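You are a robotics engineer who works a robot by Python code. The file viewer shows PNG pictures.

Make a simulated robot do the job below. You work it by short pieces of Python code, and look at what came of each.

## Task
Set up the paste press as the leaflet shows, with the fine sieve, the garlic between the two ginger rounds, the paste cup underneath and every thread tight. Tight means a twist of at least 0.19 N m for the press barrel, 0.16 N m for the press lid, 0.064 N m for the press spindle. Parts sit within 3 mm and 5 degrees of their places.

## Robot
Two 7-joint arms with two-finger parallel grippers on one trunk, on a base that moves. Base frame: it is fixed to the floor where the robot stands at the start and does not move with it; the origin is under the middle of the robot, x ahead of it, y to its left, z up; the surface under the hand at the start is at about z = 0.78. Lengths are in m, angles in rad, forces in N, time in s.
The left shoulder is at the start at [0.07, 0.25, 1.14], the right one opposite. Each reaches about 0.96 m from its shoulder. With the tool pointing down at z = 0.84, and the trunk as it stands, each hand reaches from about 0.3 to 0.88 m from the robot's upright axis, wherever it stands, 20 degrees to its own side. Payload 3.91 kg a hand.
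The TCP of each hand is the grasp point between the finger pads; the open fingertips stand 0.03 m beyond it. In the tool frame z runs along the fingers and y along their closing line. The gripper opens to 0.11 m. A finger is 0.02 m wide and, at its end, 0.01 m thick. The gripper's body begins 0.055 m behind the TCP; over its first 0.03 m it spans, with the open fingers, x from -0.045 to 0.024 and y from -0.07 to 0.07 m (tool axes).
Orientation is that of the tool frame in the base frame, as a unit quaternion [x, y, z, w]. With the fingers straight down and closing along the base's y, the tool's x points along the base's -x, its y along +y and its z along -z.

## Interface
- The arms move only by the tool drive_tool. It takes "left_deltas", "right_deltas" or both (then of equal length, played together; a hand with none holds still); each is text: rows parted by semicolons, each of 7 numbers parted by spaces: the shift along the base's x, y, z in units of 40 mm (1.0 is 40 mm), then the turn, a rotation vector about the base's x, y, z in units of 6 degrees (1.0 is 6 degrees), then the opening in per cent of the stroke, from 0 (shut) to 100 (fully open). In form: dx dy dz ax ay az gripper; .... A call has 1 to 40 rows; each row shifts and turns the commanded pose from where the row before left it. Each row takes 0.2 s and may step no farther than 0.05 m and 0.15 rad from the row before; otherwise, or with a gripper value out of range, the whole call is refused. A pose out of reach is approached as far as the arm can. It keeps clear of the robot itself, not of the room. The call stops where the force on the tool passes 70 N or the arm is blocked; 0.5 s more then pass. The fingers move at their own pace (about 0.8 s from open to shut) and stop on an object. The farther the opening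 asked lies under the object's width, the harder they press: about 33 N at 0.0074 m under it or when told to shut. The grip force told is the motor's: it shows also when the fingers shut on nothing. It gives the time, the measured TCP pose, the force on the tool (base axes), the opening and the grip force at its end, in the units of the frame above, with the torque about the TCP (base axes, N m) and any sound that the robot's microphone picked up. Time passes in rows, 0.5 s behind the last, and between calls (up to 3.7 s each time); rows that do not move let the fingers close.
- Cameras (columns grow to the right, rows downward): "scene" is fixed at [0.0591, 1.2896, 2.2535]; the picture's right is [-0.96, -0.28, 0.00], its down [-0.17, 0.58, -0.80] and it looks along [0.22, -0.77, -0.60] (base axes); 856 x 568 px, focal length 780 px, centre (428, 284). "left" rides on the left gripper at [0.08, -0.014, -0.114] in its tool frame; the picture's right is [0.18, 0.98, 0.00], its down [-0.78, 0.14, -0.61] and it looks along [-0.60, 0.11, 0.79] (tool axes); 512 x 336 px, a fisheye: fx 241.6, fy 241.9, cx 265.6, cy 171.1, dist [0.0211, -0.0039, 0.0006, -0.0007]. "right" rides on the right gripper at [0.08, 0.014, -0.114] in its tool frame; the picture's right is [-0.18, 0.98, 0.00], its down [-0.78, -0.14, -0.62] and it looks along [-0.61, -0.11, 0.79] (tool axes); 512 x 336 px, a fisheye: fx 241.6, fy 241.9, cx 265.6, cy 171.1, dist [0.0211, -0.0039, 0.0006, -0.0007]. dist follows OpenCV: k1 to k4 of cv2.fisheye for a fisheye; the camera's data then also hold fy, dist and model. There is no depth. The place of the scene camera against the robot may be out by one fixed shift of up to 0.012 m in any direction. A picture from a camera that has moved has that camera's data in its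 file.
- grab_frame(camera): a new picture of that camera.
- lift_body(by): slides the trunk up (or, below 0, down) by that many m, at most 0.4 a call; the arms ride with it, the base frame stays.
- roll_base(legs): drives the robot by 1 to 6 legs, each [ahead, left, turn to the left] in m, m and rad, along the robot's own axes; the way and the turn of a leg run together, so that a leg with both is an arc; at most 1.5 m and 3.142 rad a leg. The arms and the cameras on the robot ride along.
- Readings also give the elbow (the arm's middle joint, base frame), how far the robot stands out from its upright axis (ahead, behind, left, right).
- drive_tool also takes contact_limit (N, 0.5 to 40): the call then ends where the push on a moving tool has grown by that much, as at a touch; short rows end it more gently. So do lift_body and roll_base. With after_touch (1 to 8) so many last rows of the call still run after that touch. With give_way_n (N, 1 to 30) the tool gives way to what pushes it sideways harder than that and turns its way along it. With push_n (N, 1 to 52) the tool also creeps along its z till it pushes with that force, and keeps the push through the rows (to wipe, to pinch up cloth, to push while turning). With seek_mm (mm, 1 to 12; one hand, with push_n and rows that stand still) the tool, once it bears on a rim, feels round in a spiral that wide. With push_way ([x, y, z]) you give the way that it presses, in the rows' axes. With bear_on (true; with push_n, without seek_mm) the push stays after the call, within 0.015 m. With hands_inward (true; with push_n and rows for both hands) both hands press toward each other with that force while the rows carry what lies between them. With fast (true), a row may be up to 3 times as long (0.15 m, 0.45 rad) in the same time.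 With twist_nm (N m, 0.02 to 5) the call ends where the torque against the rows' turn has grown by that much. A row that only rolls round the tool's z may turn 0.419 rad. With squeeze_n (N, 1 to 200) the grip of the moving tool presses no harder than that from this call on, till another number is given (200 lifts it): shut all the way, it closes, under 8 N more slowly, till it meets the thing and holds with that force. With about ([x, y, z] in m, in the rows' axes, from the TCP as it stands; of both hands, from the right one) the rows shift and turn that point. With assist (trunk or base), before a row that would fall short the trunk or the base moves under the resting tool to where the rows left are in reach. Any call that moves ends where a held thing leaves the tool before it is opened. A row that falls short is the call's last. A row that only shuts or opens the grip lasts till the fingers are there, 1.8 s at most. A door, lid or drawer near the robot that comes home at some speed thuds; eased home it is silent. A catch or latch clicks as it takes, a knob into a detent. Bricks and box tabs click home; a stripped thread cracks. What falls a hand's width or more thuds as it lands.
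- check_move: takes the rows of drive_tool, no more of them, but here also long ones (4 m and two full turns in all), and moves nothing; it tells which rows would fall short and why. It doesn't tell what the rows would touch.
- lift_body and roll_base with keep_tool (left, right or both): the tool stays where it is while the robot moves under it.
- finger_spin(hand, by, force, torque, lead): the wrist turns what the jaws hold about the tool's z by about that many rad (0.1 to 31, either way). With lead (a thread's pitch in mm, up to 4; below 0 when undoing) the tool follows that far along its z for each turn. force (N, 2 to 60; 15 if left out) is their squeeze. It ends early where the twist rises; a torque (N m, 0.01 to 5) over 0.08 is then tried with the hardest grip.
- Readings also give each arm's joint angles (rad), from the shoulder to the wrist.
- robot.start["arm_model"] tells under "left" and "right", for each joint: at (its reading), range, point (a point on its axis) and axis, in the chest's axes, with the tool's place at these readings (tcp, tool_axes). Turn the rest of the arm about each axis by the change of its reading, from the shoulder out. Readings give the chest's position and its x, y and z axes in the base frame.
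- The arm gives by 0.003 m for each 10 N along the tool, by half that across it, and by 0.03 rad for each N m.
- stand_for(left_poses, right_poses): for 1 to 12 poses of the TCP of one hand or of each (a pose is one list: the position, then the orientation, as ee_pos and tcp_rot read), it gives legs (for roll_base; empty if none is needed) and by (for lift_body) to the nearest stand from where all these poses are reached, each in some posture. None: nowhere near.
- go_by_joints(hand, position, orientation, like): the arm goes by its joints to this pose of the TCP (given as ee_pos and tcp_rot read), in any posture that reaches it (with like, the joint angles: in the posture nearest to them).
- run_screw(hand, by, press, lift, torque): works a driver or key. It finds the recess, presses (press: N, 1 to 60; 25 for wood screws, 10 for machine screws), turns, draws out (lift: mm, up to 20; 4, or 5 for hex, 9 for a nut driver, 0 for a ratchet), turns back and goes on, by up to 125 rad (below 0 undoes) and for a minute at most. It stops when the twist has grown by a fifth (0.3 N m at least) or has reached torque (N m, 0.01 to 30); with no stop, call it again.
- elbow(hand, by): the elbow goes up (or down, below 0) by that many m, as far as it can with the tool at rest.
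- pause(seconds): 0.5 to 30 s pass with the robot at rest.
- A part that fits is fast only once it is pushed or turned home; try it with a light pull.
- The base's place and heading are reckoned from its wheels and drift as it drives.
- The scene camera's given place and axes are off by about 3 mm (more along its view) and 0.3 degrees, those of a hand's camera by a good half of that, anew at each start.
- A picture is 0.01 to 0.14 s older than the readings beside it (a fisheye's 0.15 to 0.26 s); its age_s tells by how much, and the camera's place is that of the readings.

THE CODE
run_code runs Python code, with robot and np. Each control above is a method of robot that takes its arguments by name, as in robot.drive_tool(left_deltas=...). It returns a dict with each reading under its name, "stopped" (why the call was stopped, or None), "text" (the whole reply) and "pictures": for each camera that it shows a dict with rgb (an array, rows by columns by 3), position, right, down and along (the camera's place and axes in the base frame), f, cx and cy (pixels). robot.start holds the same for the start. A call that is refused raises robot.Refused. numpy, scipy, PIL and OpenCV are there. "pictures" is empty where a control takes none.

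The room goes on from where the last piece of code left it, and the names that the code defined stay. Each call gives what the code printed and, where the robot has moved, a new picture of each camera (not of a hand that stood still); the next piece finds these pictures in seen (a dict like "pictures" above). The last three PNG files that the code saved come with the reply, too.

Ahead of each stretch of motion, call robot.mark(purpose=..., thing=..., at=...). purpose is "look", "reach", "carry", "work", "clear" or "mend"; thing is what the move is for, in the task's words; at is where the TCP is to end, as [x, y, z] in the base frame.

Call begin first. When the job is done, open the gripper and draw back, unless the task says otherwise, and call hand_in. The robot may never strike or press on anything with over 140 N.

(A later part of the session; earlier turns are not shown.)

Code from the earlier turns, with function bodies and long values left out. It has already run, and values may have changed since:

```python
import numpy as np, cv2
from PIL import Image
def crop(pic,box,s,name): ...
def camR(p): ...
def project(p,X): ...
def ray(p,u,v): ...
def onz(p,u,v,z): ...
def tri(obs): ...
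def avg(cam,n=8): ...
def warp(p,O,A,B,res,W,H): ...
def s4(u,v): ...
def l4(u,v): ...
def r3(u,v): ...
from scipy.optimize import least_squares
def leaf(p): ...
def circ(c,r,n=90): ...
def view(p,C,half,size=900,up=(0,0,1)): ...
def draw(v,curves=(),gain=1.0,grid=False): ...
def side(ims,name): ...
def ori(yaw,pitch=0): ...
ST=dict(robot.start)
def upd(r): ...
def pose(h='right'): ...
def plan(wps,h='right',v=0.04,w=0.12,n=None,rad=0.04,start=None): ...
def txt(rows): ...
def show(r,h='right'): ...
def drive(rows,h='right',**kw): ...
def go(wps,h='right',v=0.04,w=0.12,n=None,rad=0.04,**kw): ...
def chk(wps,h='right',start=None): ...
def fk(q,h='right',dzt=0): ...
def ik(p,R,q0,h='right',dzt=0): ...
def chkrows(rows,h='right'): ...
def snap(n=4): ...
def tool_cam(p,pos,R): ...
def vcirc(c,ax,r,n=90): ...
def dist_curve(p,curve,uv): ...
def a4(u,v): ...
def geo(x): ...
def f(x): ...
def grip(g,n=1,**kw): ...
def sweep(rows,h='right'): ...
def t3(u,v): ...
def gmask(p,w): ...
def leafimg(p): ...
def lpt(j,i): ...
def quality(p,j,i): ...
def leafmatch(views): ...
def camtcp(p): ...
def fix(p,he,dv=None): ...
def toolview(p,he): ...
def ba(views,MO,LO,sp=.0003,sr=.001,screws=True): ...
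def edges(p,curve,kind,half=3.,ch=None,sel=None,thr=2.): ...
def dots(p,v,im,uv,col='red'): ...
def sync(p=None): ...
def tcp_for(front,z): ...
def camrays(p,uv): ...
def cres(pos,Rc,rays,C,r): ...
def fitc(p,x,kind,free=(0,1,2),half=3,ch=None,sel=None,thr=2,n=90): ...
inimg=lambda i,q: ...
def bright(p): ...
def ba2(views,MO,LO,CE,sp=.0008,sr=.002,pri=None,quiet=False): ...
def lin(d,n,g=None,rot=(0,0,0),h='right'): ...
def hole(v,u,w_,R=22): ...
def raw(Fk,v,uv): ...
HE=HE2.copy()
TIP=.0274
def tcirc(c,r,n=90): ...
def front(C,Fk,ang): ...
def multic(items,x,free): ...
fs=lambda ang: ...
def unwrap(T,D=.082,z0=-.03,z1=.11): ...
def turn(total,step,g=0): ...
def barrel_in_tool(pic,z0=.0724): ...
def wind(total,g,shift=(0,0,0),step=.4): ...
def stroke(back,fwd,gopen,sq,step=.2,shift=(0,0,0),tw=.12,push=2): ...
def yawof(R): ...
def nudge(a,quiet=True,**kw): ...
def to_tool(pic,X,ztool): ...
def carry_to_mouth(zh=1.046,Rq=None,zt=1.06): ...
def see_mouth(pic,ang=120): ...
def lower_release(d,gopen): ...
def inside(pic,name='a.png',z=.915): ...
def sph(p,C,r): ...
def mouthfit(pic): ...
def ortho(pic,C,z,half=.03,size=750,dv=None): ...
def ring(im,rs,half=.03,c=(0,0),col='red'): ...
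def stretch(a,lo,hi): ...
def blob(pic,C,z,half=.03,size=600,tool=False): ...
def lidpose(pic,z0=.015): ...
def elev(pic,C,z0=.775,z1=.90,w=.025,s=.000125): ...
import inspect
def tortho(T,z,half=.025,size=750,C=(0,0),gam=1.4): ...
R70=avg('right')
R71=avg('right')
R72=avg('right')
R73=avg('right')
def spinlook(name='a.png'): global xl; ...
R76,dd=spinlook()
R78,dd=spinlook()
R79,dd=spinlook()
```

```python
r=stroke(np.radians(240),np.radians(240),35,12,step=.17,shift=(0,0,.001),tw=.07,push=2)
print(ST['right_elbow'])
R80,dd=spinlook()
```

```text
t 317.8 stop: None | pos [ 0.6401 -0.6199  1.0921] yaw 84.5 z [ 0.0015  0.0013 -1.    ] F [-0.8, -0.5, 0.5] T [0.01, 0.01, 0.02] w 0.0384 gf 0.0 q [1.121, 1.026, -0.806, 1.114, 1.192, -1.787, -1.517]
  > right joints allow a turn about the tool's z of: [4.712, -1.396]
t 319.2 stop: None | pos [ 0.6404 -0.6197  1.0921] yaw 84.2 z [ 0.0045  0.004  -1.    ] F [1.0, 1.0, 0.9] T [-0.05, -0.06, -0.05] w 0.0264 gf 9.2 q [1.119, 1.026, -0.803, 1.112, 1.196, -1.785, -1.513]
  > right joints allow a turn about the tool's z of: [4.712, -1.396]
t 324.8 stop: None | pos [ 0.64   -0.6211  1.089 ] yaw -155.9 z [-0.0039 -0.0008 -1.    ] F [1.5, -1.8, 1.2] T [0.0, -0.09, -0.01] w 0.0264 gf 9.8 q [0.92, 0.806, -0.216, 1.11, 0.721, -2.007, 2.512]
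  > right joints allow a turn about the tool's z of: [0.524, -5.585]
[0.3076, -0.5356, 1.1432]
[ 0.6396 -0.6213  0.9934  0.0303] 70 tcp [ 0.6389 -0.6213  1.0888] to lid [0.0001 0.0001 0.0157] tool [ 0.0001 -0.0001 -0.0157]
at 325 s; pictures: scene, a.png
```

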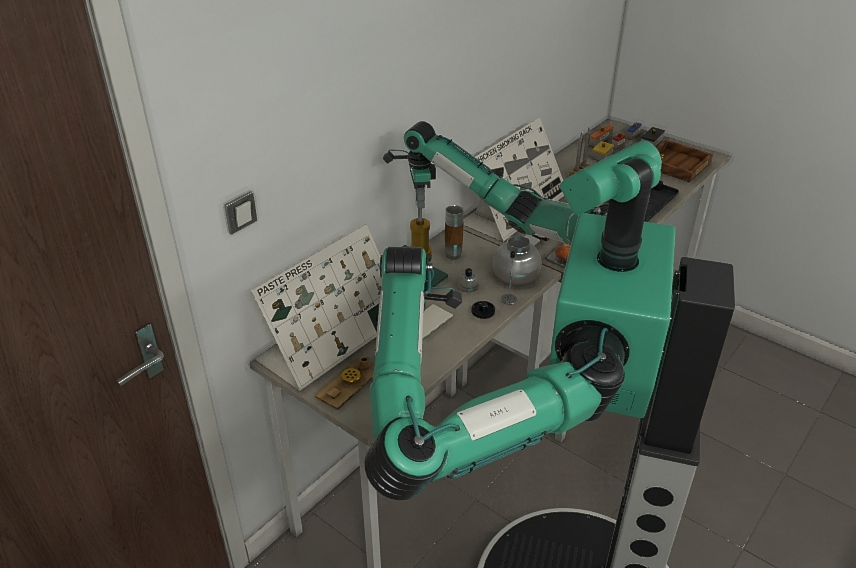

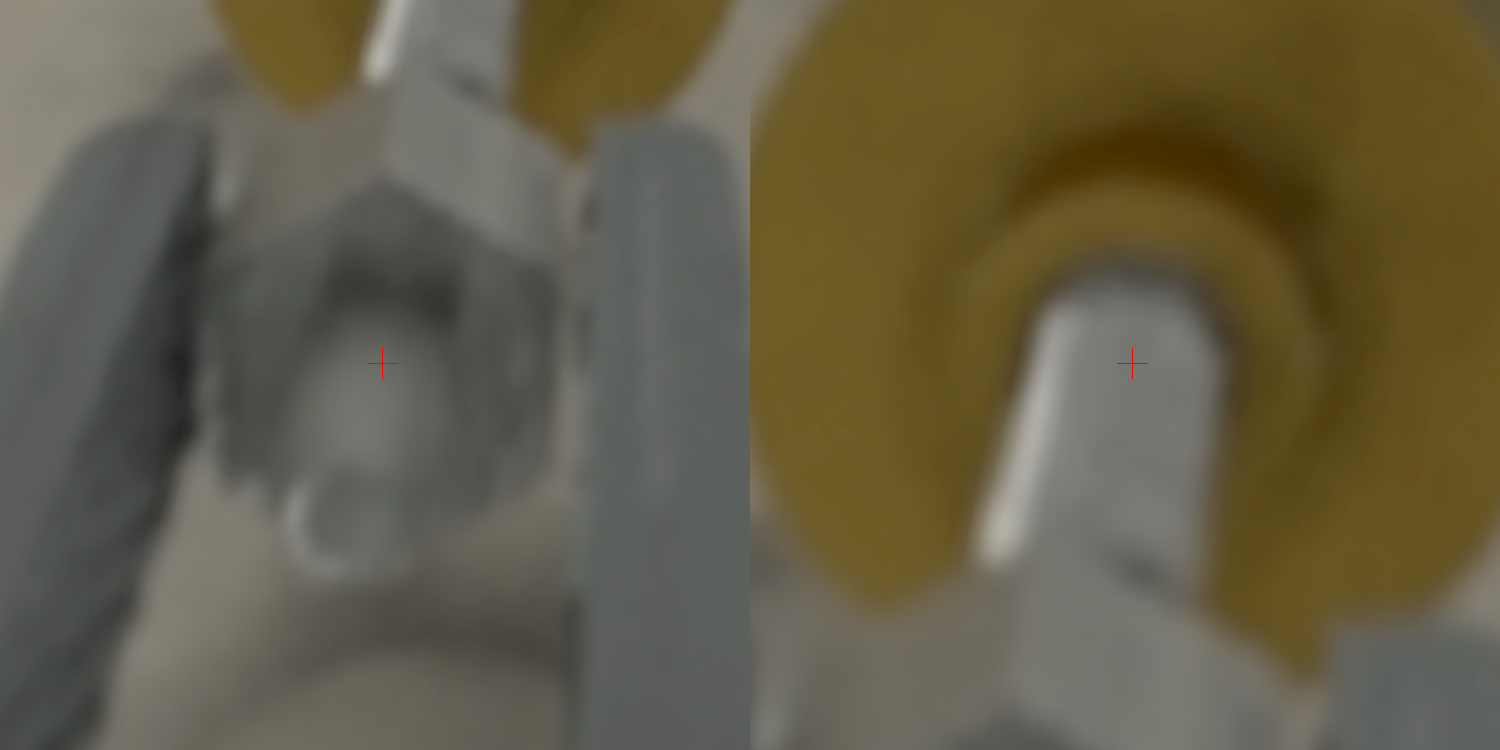

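```python
for k in range(3):
    r=stroke(np.radians(240),np.radians(240),35,12,step=.17,shift=(0,0,.0008),tw=.07,push=2)
    R81,dd=spinlook()
    if r['stopped'] or 'heard' in r['text']: break
print(r['text'])
```

```text
t 328.1 stop: None | pos [ 0.6395 -0.6198  1.0892] yaw 84.2 z [ 0.0059  0.0054 -1.    ] F [0.7, -0.4, -0.3] T [-0.04, -0.03, 0.01] w 0.0385 gf 0.0 q [1.115, 1.028, -0.801, 1.115, 1.199, -1.784, -1.515]
  > right joints allow a turn about the tool's z of: [4.712, -1.396]
t 329.6 stop: None | pos [ 0.6406 -0.6209  1.09  ] yaw 84.2 z [ 0.0015  0.0013 -1.    ] F [2.7, -2.2, 0.9] T [-0.02, -0.09, -0.02] w 0.0268 gf 9.8 q [1.117, 1.026, -0.803, 1.114, 1.194, -1.785, -1.515]
  > right joints allow a turn about the tool's z of: [4.712, -1.396]
t 332.0 stop: stopped in row 10 (right hand): the torque grew by the amount asked; the commanded pose is now the measured one | pos [ 0.6404 -0.6205  1.0889] yaw 12.1 z [ 0.0086 -0.0051 -0.9999] F [-0.8, -1.0, -0.4] T [-0.03, -0.01, -0.08] w 0.0268 gf 9.7 q [1.049, 0.991, -0.66, 1.122, 1.101, -1.829, -0.276]
  > right joints allow a turn about the tool's z of: [3.316, -2.618]
  > stopped in row 10 (right hand): the torque grew by the amount asked; the commanded pose is now the measured one
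[ 0.6384 -0.6216  0.9954  0.0303] 71 tcp [ 0.6388 -0.6215  1.0879] to lid [-0.0002  0.0001  0.0187] tool [ 0.0001 -0.     -0.0187]
clock: 332.0
left_ee_pos: [0.4187, 0.2194, 1.2649]
left_tcp_rot: [0.0, 1.0, 0.001, -0.001]
left_wrist_force: [-0.7, 0.6, -0.9]
left_ft_torque: [-0.03, 0.01, 0.01]
left_gripper_width: 0.11
left_finger_force: 0.0
left_joint angles: [1.855, 0.951, -1.382, 2.211, -1.182, 1.799, -1.82]
left_elbow: [0.3085, 0.5629, 1.3659]
right_ee_pos: [0.6404, -0.6205, 1.0889]
right_tcp_rot: [-0.105, 0.994, -0.003, 0.004]
right_wrist_force: [-0.8, -1.0, -0.4]
right_ft_torque: [-0.03, -0.01, -0.08]
right_gripper_width: 0.0268
right_finger_force: 9.7
right_joint angles: [1.049, 0.991, -0.66, 1.122, 1.101, -1.829, -0.276]
right_elbow: [0.277, -0.5762, 1.1932]
right joints allow a turn about the tool's z of: [3.316, -2.618]
trunk travel left (down, up): [-0.728, 0.212]
robot x, y, heading: [-0.0005, 0.0008, -0.002]
stands out: [0.687, 0.29, 0.636, 0.68]
chest position: [0.0048, -0.0011, 1.294]
chest axes: [[1.0, -0.0002, -0.0037], [0.0002, 1.0, 0.0011], [0.0037, -0.0011, 1.0]]
stopped in row 10 (right hand): the torque grew by the amount asked; the commanded pose is now the measured one
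at 332 s; pictures: scene, right, a.png
```

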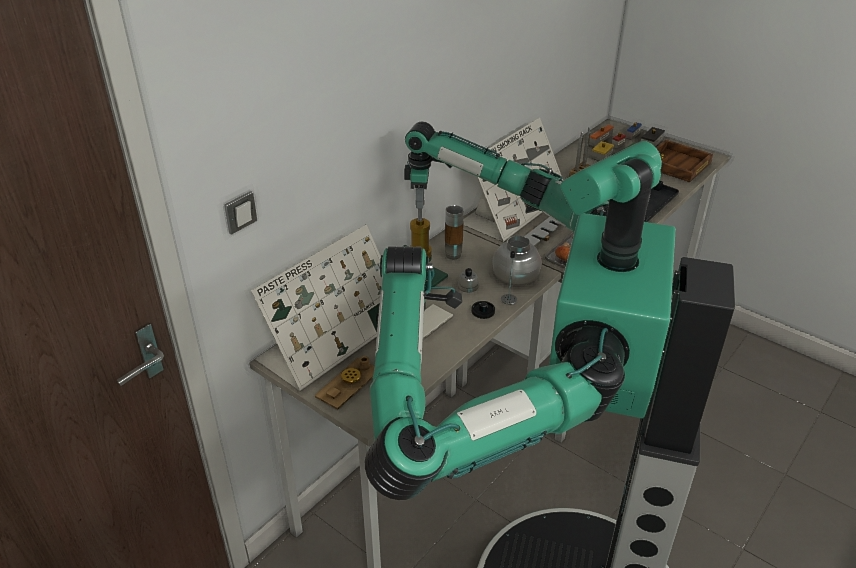

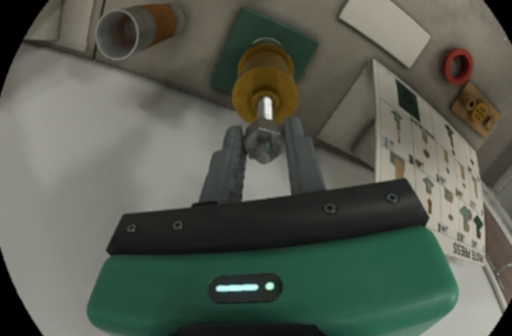

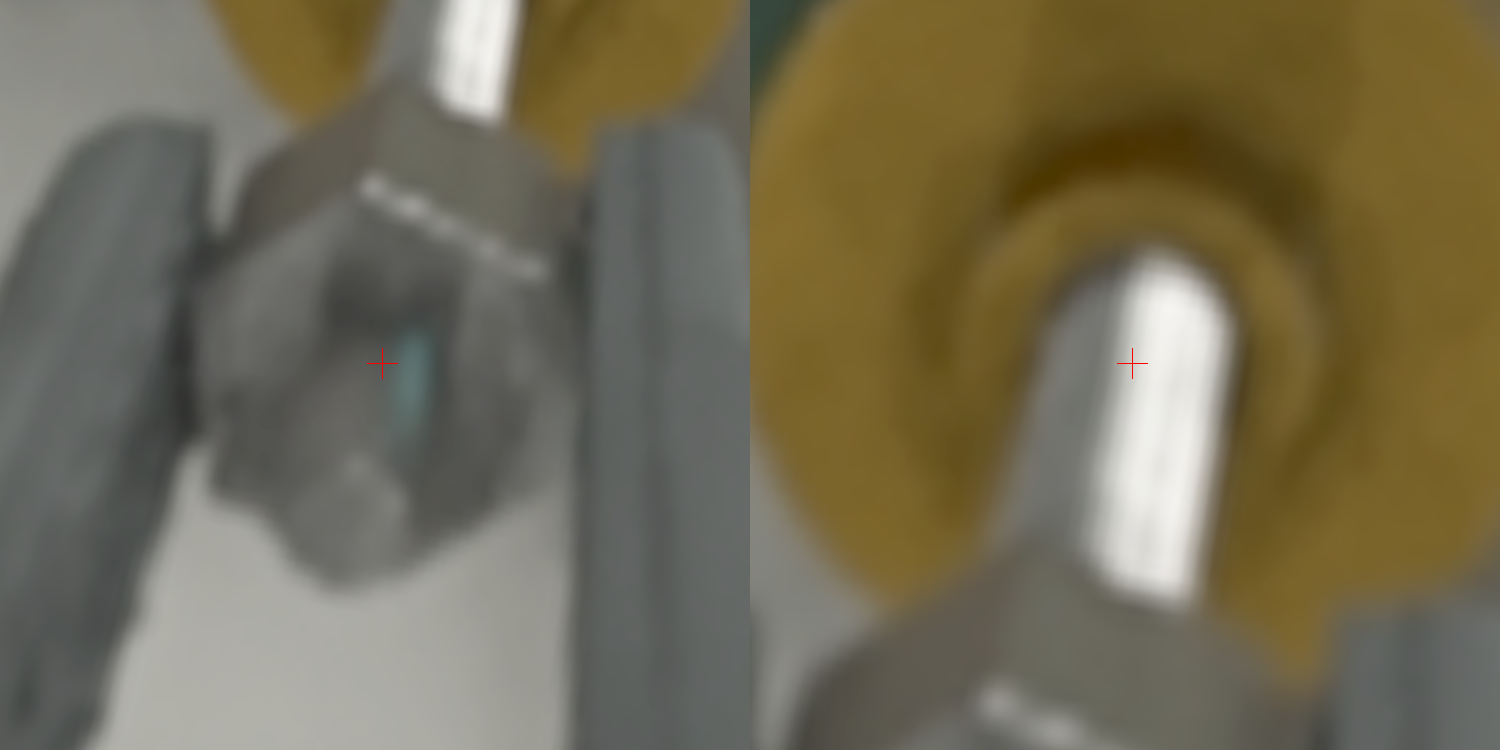

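```python
def tz(n=4):
    v=[upd(robot.pause(seconds=.5))['right_ft_torque'][2] for i in range(n)];print('Tz',v,np.mean(v));return np.mean(v)
nudge(.16)
tz(3)
```

```text
yaw 3.32 q7 -0.126 T [0.1, 0.01, -0.02] F [0.7, 0.0, 1.3] None []
Tz [-0.01, 0.0, -0.05] -0.02
at 336 s; pictures: scene, right
```

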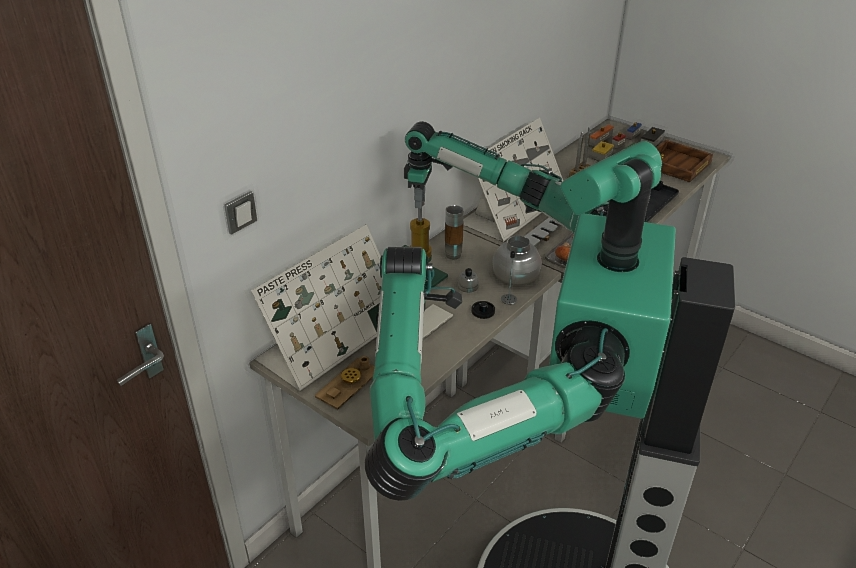

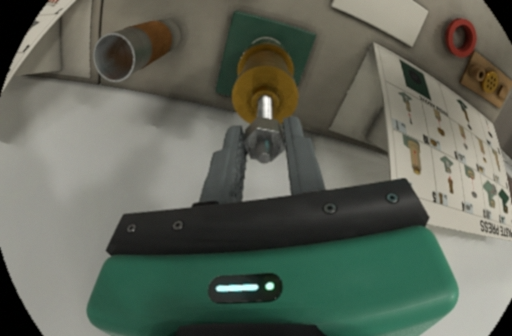

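```python
R82=avg('right')
ims=[tortho(toolview(Rk,HE),.0129,half=.02,size=500) for Rk in (R80,R81,R82)]
W=Image.new('RGB',(1500,500));[W.paste(im,(500*i,0)) for i,im in enumerate(ims)];W.save('a.png')
```

```text
at 336 s; pictures: a.png
```

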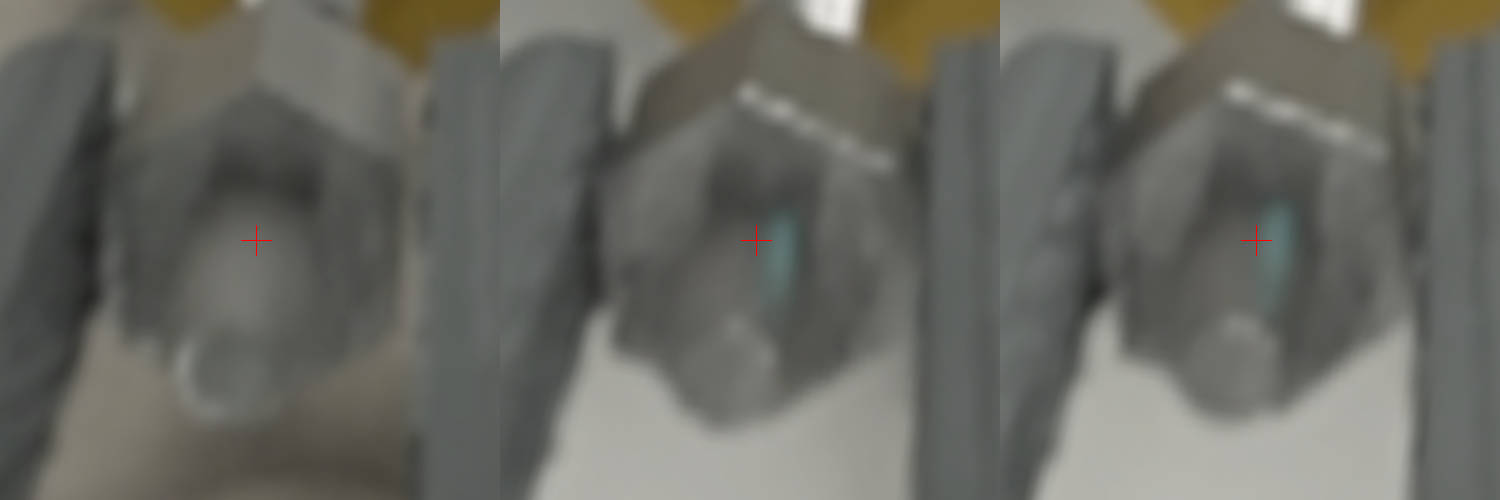

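```python
r=grip(0,squeeze_n=32)
R83=avg('right')
nudge(.12,twist_nm=.13)
tz(2)
R84=avg('right')
ims=[tortho(toolview(Rk,HE),.0129,half=.02,size=500) for Rk in (R82,R83,R84)]
W=Image.new('RGB',(1500,500));[W.paste(im,(500*i,0)) for i,im in enumerate(ims)];W.save('a.png')
```

```text
t 336.4 stop: None | pos [ 0.6409 -0.6204  1.0889] yaw 3.1 z [ 0.0082 -0.0078 -0.9999] F [0.6, -1.2, 0.7] T [-0.02, 0.0, -0.01] w 0.0258 gf 32.2 q [1.04, 0.984, -0.642, 1.119, 1.086, -1.834, -0.124]
  > right joints allow a turn about the tool's z of: [3.142, -2.793]
yaw -3.67 q7 -0.009 T [-0.01, -0.06, 0.13] F [0.0, -0.5, 0.3] None []
Tz [0.12, 0.14] 0.13
at 340 s; pictures: scene, right, a.png
```

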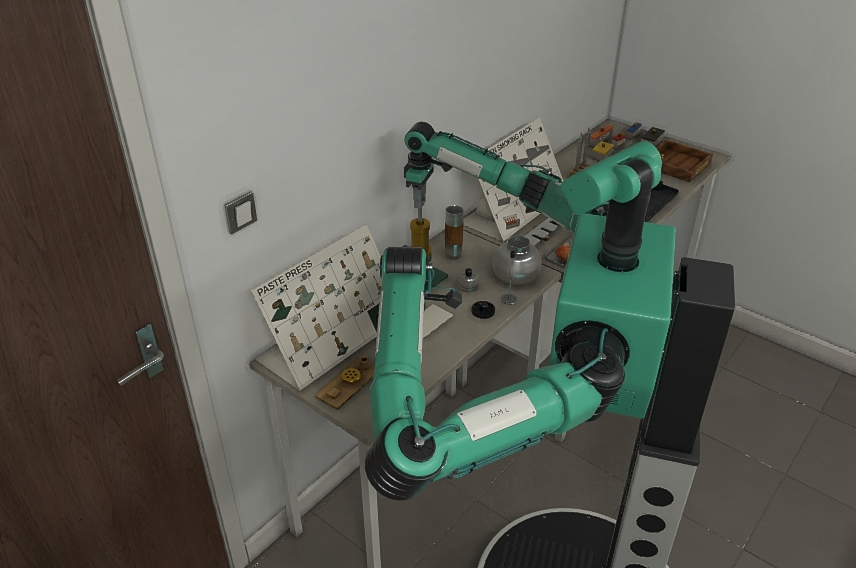

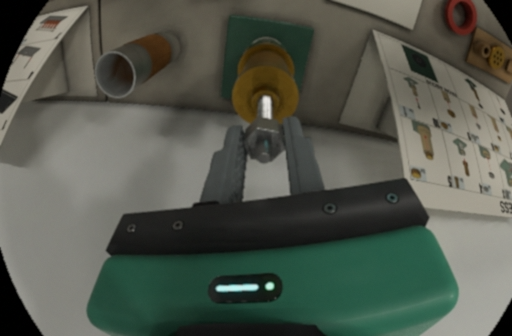

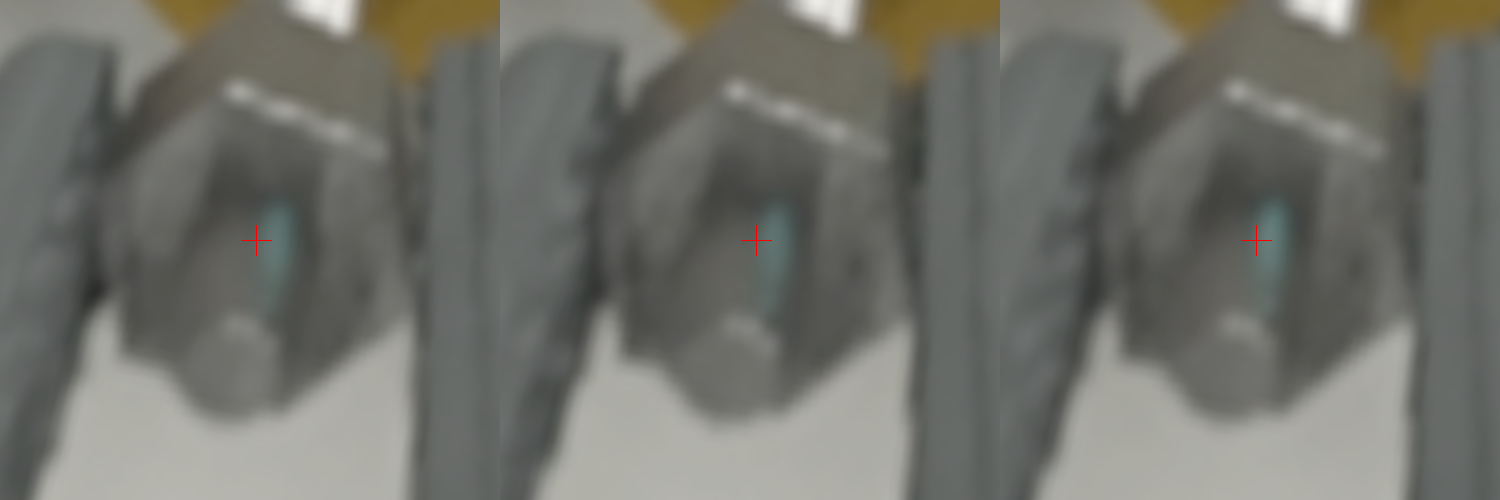

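```python
HW=np.array([.409,-.521,.797])
pics=[fix(Rk,HE) for Rk in (R72,R73,R76,R78,R79)]
Sn=avg('scene')
ims=[draw(view(p,HW,.06,500),[],2.2) for p in pics]+[draw(view(Sn,HW,.06,500),[],2.2)]
W=Image.new('RGB',(1500,1000));[W.paste(im,(500*(i%3),500*(i//3))) for i,im in enumerate(ims)];W.save('a.png')
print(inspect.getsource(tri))
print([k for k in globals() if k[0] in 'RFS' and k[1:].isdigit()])
```

```text
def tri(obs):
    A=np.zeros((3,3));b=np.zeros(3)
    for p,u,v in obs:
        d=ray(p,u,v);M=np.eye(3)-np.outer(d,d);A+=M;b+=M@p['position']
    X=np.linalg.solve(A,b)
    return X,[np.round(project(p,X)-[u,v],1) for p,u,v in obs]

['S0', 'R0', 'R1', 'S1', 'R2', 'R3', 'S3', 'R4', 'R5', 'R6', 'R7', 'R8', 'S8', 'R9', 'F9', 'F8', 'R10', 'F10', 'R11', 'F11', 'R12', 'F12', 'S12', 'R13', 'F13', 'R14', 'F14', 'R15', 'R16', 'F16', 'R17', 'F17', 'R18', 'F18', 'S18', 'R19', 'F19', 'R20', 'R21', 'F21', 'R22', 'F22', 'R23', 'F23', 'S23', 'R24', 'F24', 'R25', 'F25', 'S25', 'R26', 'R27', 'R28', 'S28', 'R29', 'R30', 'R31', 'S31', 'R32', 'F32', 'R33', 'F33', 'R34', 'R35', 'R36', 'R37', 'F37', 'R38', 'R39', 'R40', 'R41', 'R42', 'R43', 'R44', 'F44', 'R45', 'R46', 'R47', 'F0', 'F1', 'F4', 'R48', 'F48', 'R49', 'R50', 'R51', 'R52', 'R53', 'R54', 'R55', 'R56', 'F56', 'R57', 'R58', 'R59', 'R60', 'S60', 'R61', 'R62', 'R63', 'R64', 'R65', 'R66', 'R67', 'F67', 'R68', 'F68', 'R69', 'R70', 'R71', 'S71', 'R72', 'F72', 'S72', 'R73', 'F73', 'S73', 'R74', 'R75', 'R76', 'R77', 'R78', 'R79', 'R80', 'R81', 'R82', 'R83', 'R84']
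at 340 s; pictures: a.png
```

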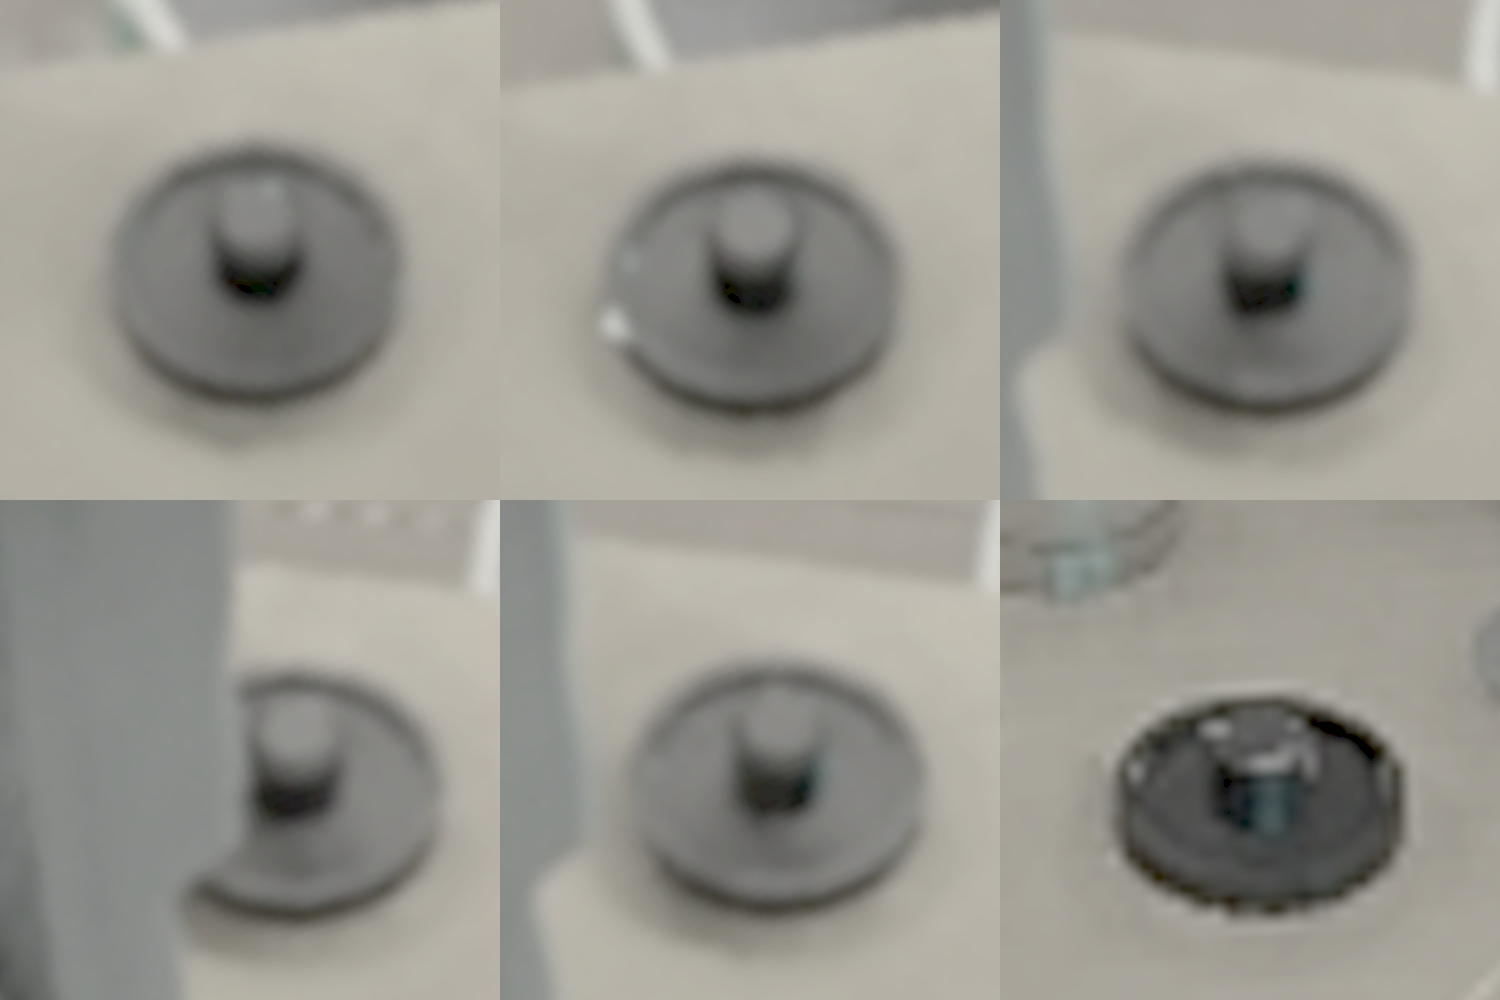

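```python
F72=fix(R72,HE)
d0=onz(F72,384.5,112.7,.787);print('disc',d0)
rk=ray(F72,421,155);o=F72['position'];s=np.linalg.lstsq(rk[:2,None],d0[:2]-o[:2],rcond=None)[0][0];print('knob',o+s*rk)
for p in pics[:3]+pics[4:]:
    x,E=fitc(p,[.409,-.521,.789,.035],1,(0,1,3),3,thr=3);print(x,len(E))
F71=fix(R71,HE);F70=fix(R70,HE)
def pv(p,u,v,half,size=750,D=.2,up=(0,0,1)): return draw(view(p,p['position']+ray(p,u,v)*D,half,size,up),[],1.3)
ims=[pv(F71,152,157,.05),pv(F70,150,88,.05)]
W=Image.new('RGB',(1500,750));[W.paste(im,(750*i,0)) for i,im in enumerate(ims)];W.save('a.png')
```

```text
disc [ 0.3456 -0.5957  0.787 ]
knob [ 0.3455 -0.5962  0.9531]
[ 0.4108 -0.5204  0.789   0.0378] 77
[ 0.4133 -0.5234  0.789   0.0374] 79
[ 0.4143 -0.5186  0.789   0.0382] 70
[ 0.4146 -0.5168  0.789   0.0386] 68
at 340 s; pictures: a.png
```

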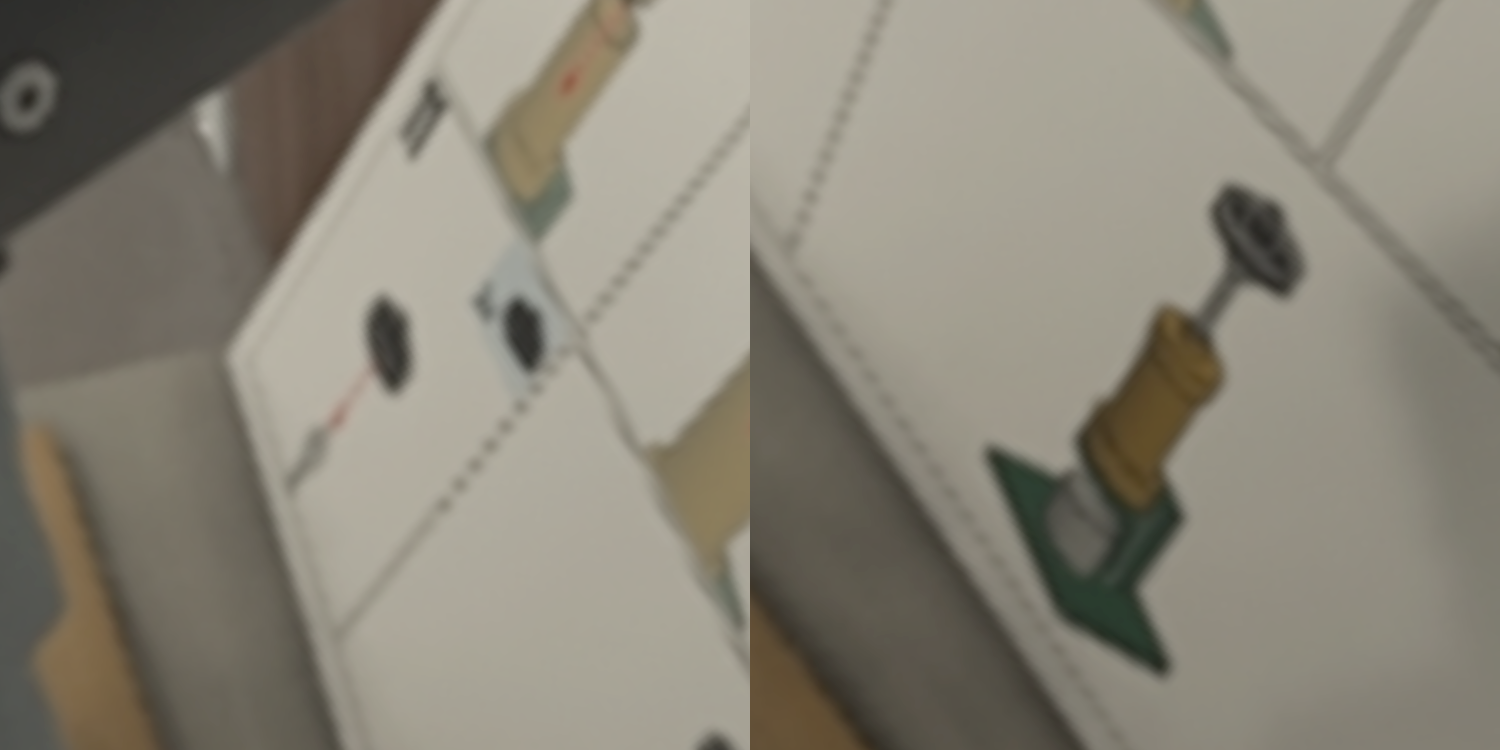

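```python
p,R=pose()
RW=ori(5)
rows1=np.r_[lin([0,0,0],1,36),lin([0,0,.006],1,36),lin([0,0,.039],2,36)]
rows2=plan([(p+[-.01,.004,.062],None,36),([0.48,-0.545,1.10],ori(2),36),([0.412,-0.520,0.98],RW,36),([0.412,-0.520,0.875],RW,36)],v=.04,rad=.06,start=(p+[0,0,.045],R,36))
print(len(rows2));chkrows(np.r_[rows1,rows2,lin([0,0,-.055],2,36)])
robot.mark(purpose='clear',thing='press spindle',at=[float(x) for x in p+[0,0,.045]])
r=drive(rows1)
R85=avg('right');T85=toolview(R85,HE)
tortho(T85,.045,half=.02).save('a.png')
```

```text
13
every row is in reach
t 341.4 stop: None | pos [ 0.6408 -0.6203  1.1344] yaw -3.7 z [ 0.0059 -0.0042 -1.    ] F [-0.8, -0.2, 0.3] T [0.0, -0.01, 0.01] w 0.0396 gf 0.1 q [1.115, 0.976, -0.623, 1.115, 1.063, -1.923, -0.012]
  > right joints allow a turn about the tool's z of: [2.967, -2.967]
at 341 s; pictures: scene, right, a.png
```

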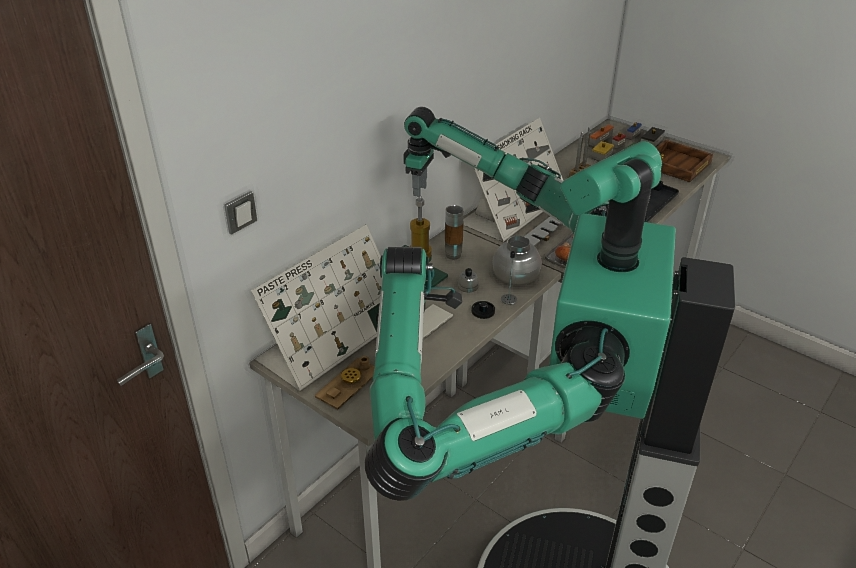

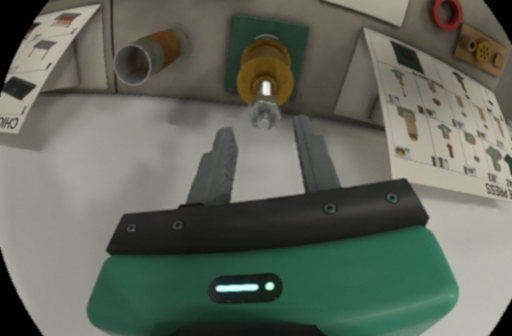

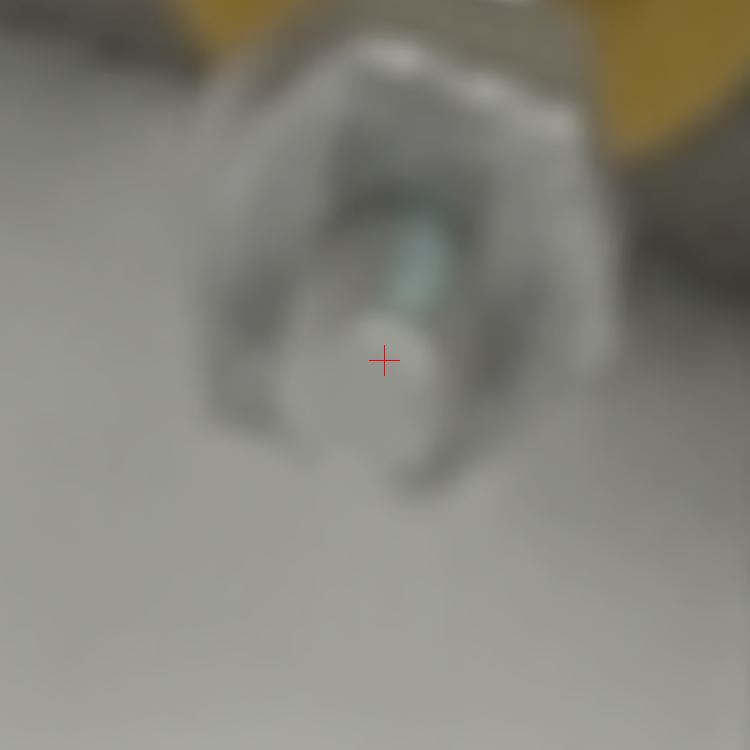

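```python
S85=avg('scene')
robot.mark(purpose='reach',thing='handwheel',at=[0.412,-0.520,0.822])
r=drive(rows2)
print(ST['right_elbow'])
R86=avg('right');F86=fix(R86,HE);T86=toolview(R86,HE)
Image.fromarray((255*(R86['rgb']/255.)**(1/1.4)).astype(np.uint8)).resize((1024,672),Image.BICUBIC).save('r86.png')
draw(view(F86,[.412,-.52,.795],.05,900),[],2.4).save('a.png')
```

```text
t 344.8 stop: None | pos [ 0.4124 -0.5212  0.8763] yaw 5.0 z [-0.0001  0.002  -1.    ] F [-0.6, -0.1, 0.2] T [0.01, 0.0, -0.02] w 0.0396 gf 0.0 q [0.361, 1.436, -0.908, 1.862, 1.262, -1.096, 0.365]
  > right joints allow a turn about the tool's z of: [2.618, -3.316]
[0.1028, -0.643, 1.243]
at 345 s; pictures: scene, right, r86.png, a.png
```

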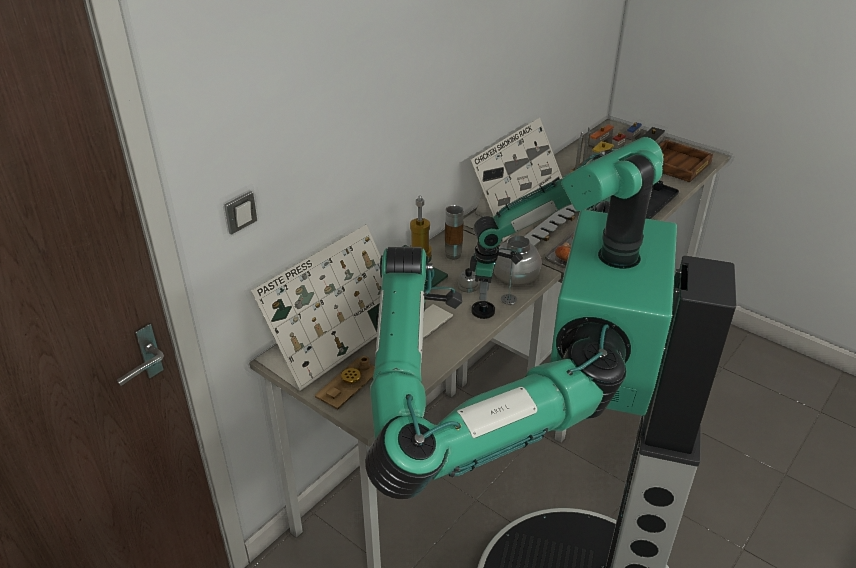

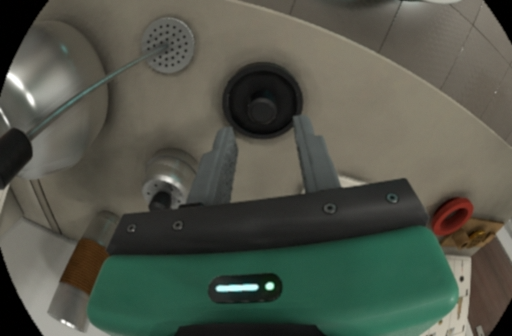

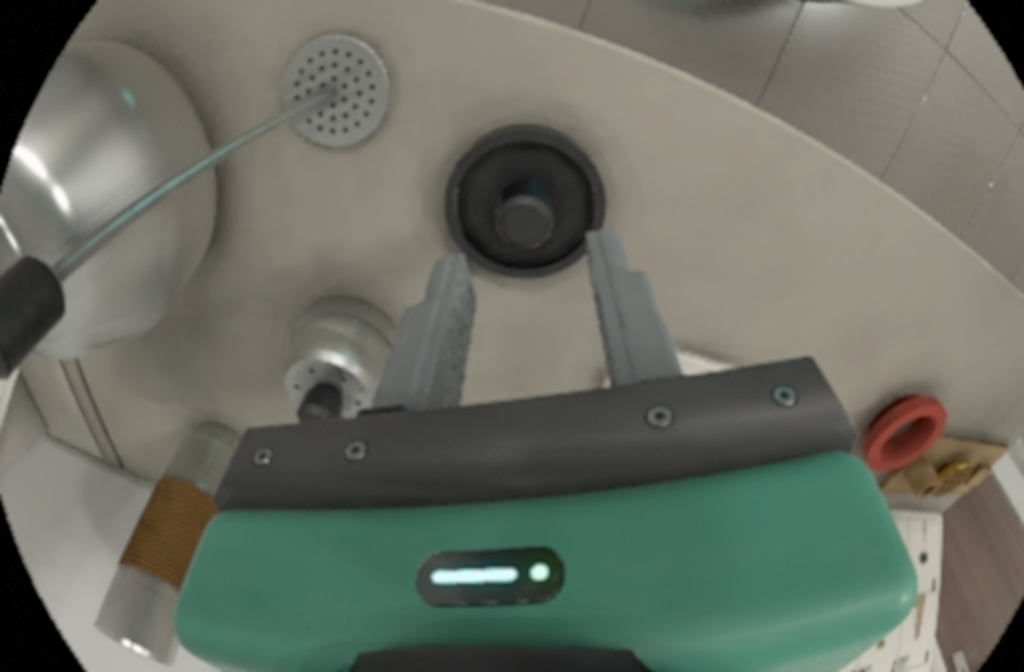

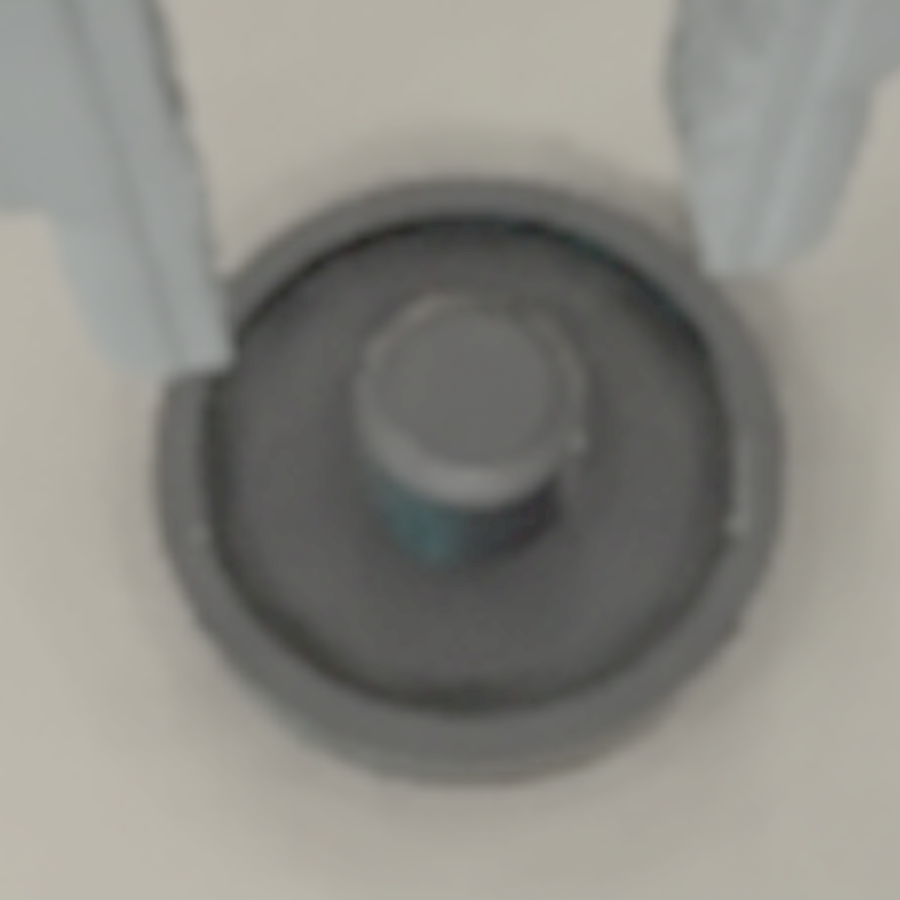

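```python
F=F86
t,Rr=camtcp(R86);print(t,F['position'])
c0=np.array([.4135,-.5215])
dirc=F['position'][:2]-c0;dirc/=np.linalg.norm(dirc)
ang=np.linspace(0,2*np.pi,90);cs=np.cos(ang)*dirc[0]+np.sin(ang)*dirc[1]
q=onz(F,262.5,100.5,.788);print(q)
c0=q[:2]
En=edges(F,circ([*c0,.782],.035),1,3,None,lambda i,u:cs[i]>.25,3)
Ef=edges(F,circ([*c0,.792],.035),1,3,None,lambda i,u:cs[i]<-.25,3)
def f(y): return np.r_[cres(F['position'],camR(F),camrays(F,En),[y[0],y[1],.782],y[2]),cres(F['position'],camR(F),camrays(F,Ef),[y[0],y[1],y[3]],y[2])]
o=least_squares(f,[*c0,.035,.792],loss='cauchy',f_scale=.3,x_scale=.001);print(o.x,len(En),len(Ef),np.median(abs(o.fun)))
cw=o.x[:2]
v=view(F,[.412,-.52,.795],.05,900)
# hub top centre and hub base from the picture
def vray(v,u,w):
    d=v['along']+v['right']*(u-v['cx'])/v['f']+v['down']*(w-v['cy'])/v['f'];return d/np.linalg.norm(d)
d=vray(v,468,385);s=np.linalg.lstsq(d[:2,None],cw-F['position'][:2],rcond=None)[0][0];hub=F['position']+s*d;print('hub top',hub)
im=draw(v,[circ([*cw,.782],o.x[2]),circ([*cw,o.x[3]],o.x[2]),circ([*cw,o.x[3]],.029),circ([*cw,hub[2]],.009),circ([*cw,hub[2]-.002],.0118),circ([*cw,.787],.011)],2.4);dots(F,v,im,np.r_[En,Ef],'white');im.save('a.png')
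print(to_tool(R86,[*cw,.795],TIP))
# plunger knob relative to hand
d0=onz(F,167.5,45,.787);print('disc',d0, Rr.inv().apply(d0-t))
```

```text
[ 0.4119 -0.5203  0.8751] [ 0.331  -0.5113  0.9913]
[ 0.4112 -0.5217  0.788 ]
[ 0.4117 -0.5223  0.035   0.7959] 37 33 0.1484465859003523
hub top [ 0.4117 -0.5218  0.8126]
[ 0.0005 -0.0024 -0.0527]
disc [ 0.3488 -0.5966  0.787 ] [ 0.0698 -0.0706  0.0879]
at 345 s; pictures: a.png
```

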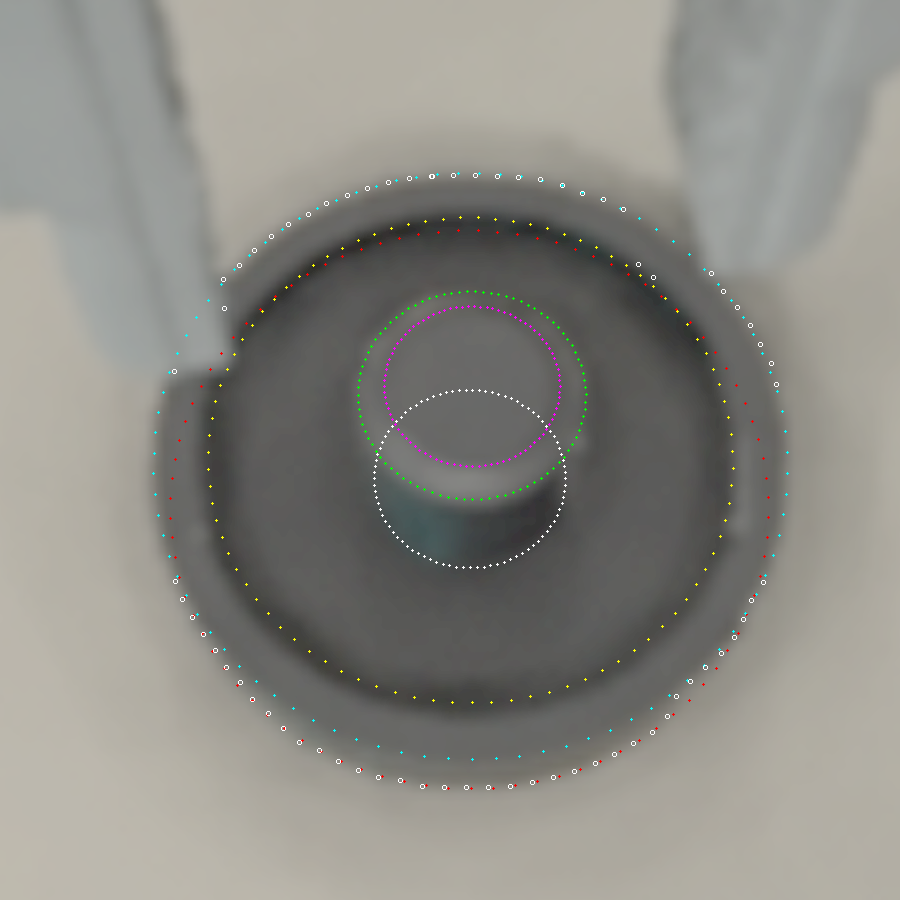

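```python
d=to_tool(R86,[*cw,.797],TIP);p,R=pose();print(d)
r=drive(plan([(p+d,None,33)],v=.02),contact_limit=6)
R87=avg('right');F87=fix(R87,HE);T87=toolview(R87,HE)
t,Rr=camtcp(R87);print(t)
ims=[tortho(T87,TIP+.003,half=.04,gam=2.4),tortho(T87,TIP-.0145,half=.04,gam=2.4)]
W=Image.new('RGB',(1500,750));[W.paste(im,(750*i,0)) for i,im in enumerate(ims)];W.save('a.png')
```

```text
[ 0.0005 -0.0024 -0.0507]
t 347.3 stop: None | pos [ 0.4147 -0.5226  0.8254] yaw 4.9 z [ 0.0002 -0.004  -1.    ] F [-0.2, 0.5, 0.3] T [0.03, 0.02, -0.01] w 0.0367 gf 0.1 q [0.33, 1.351, -0.934, 1.768, 1.199, -1.049, 0.349]
  > right joints allow a turn about the tool's z of: [2.618, -3.316]
[ 0.4123 -0.523   0.8246]
at 347 s; pictures: scene, right, a.png
```

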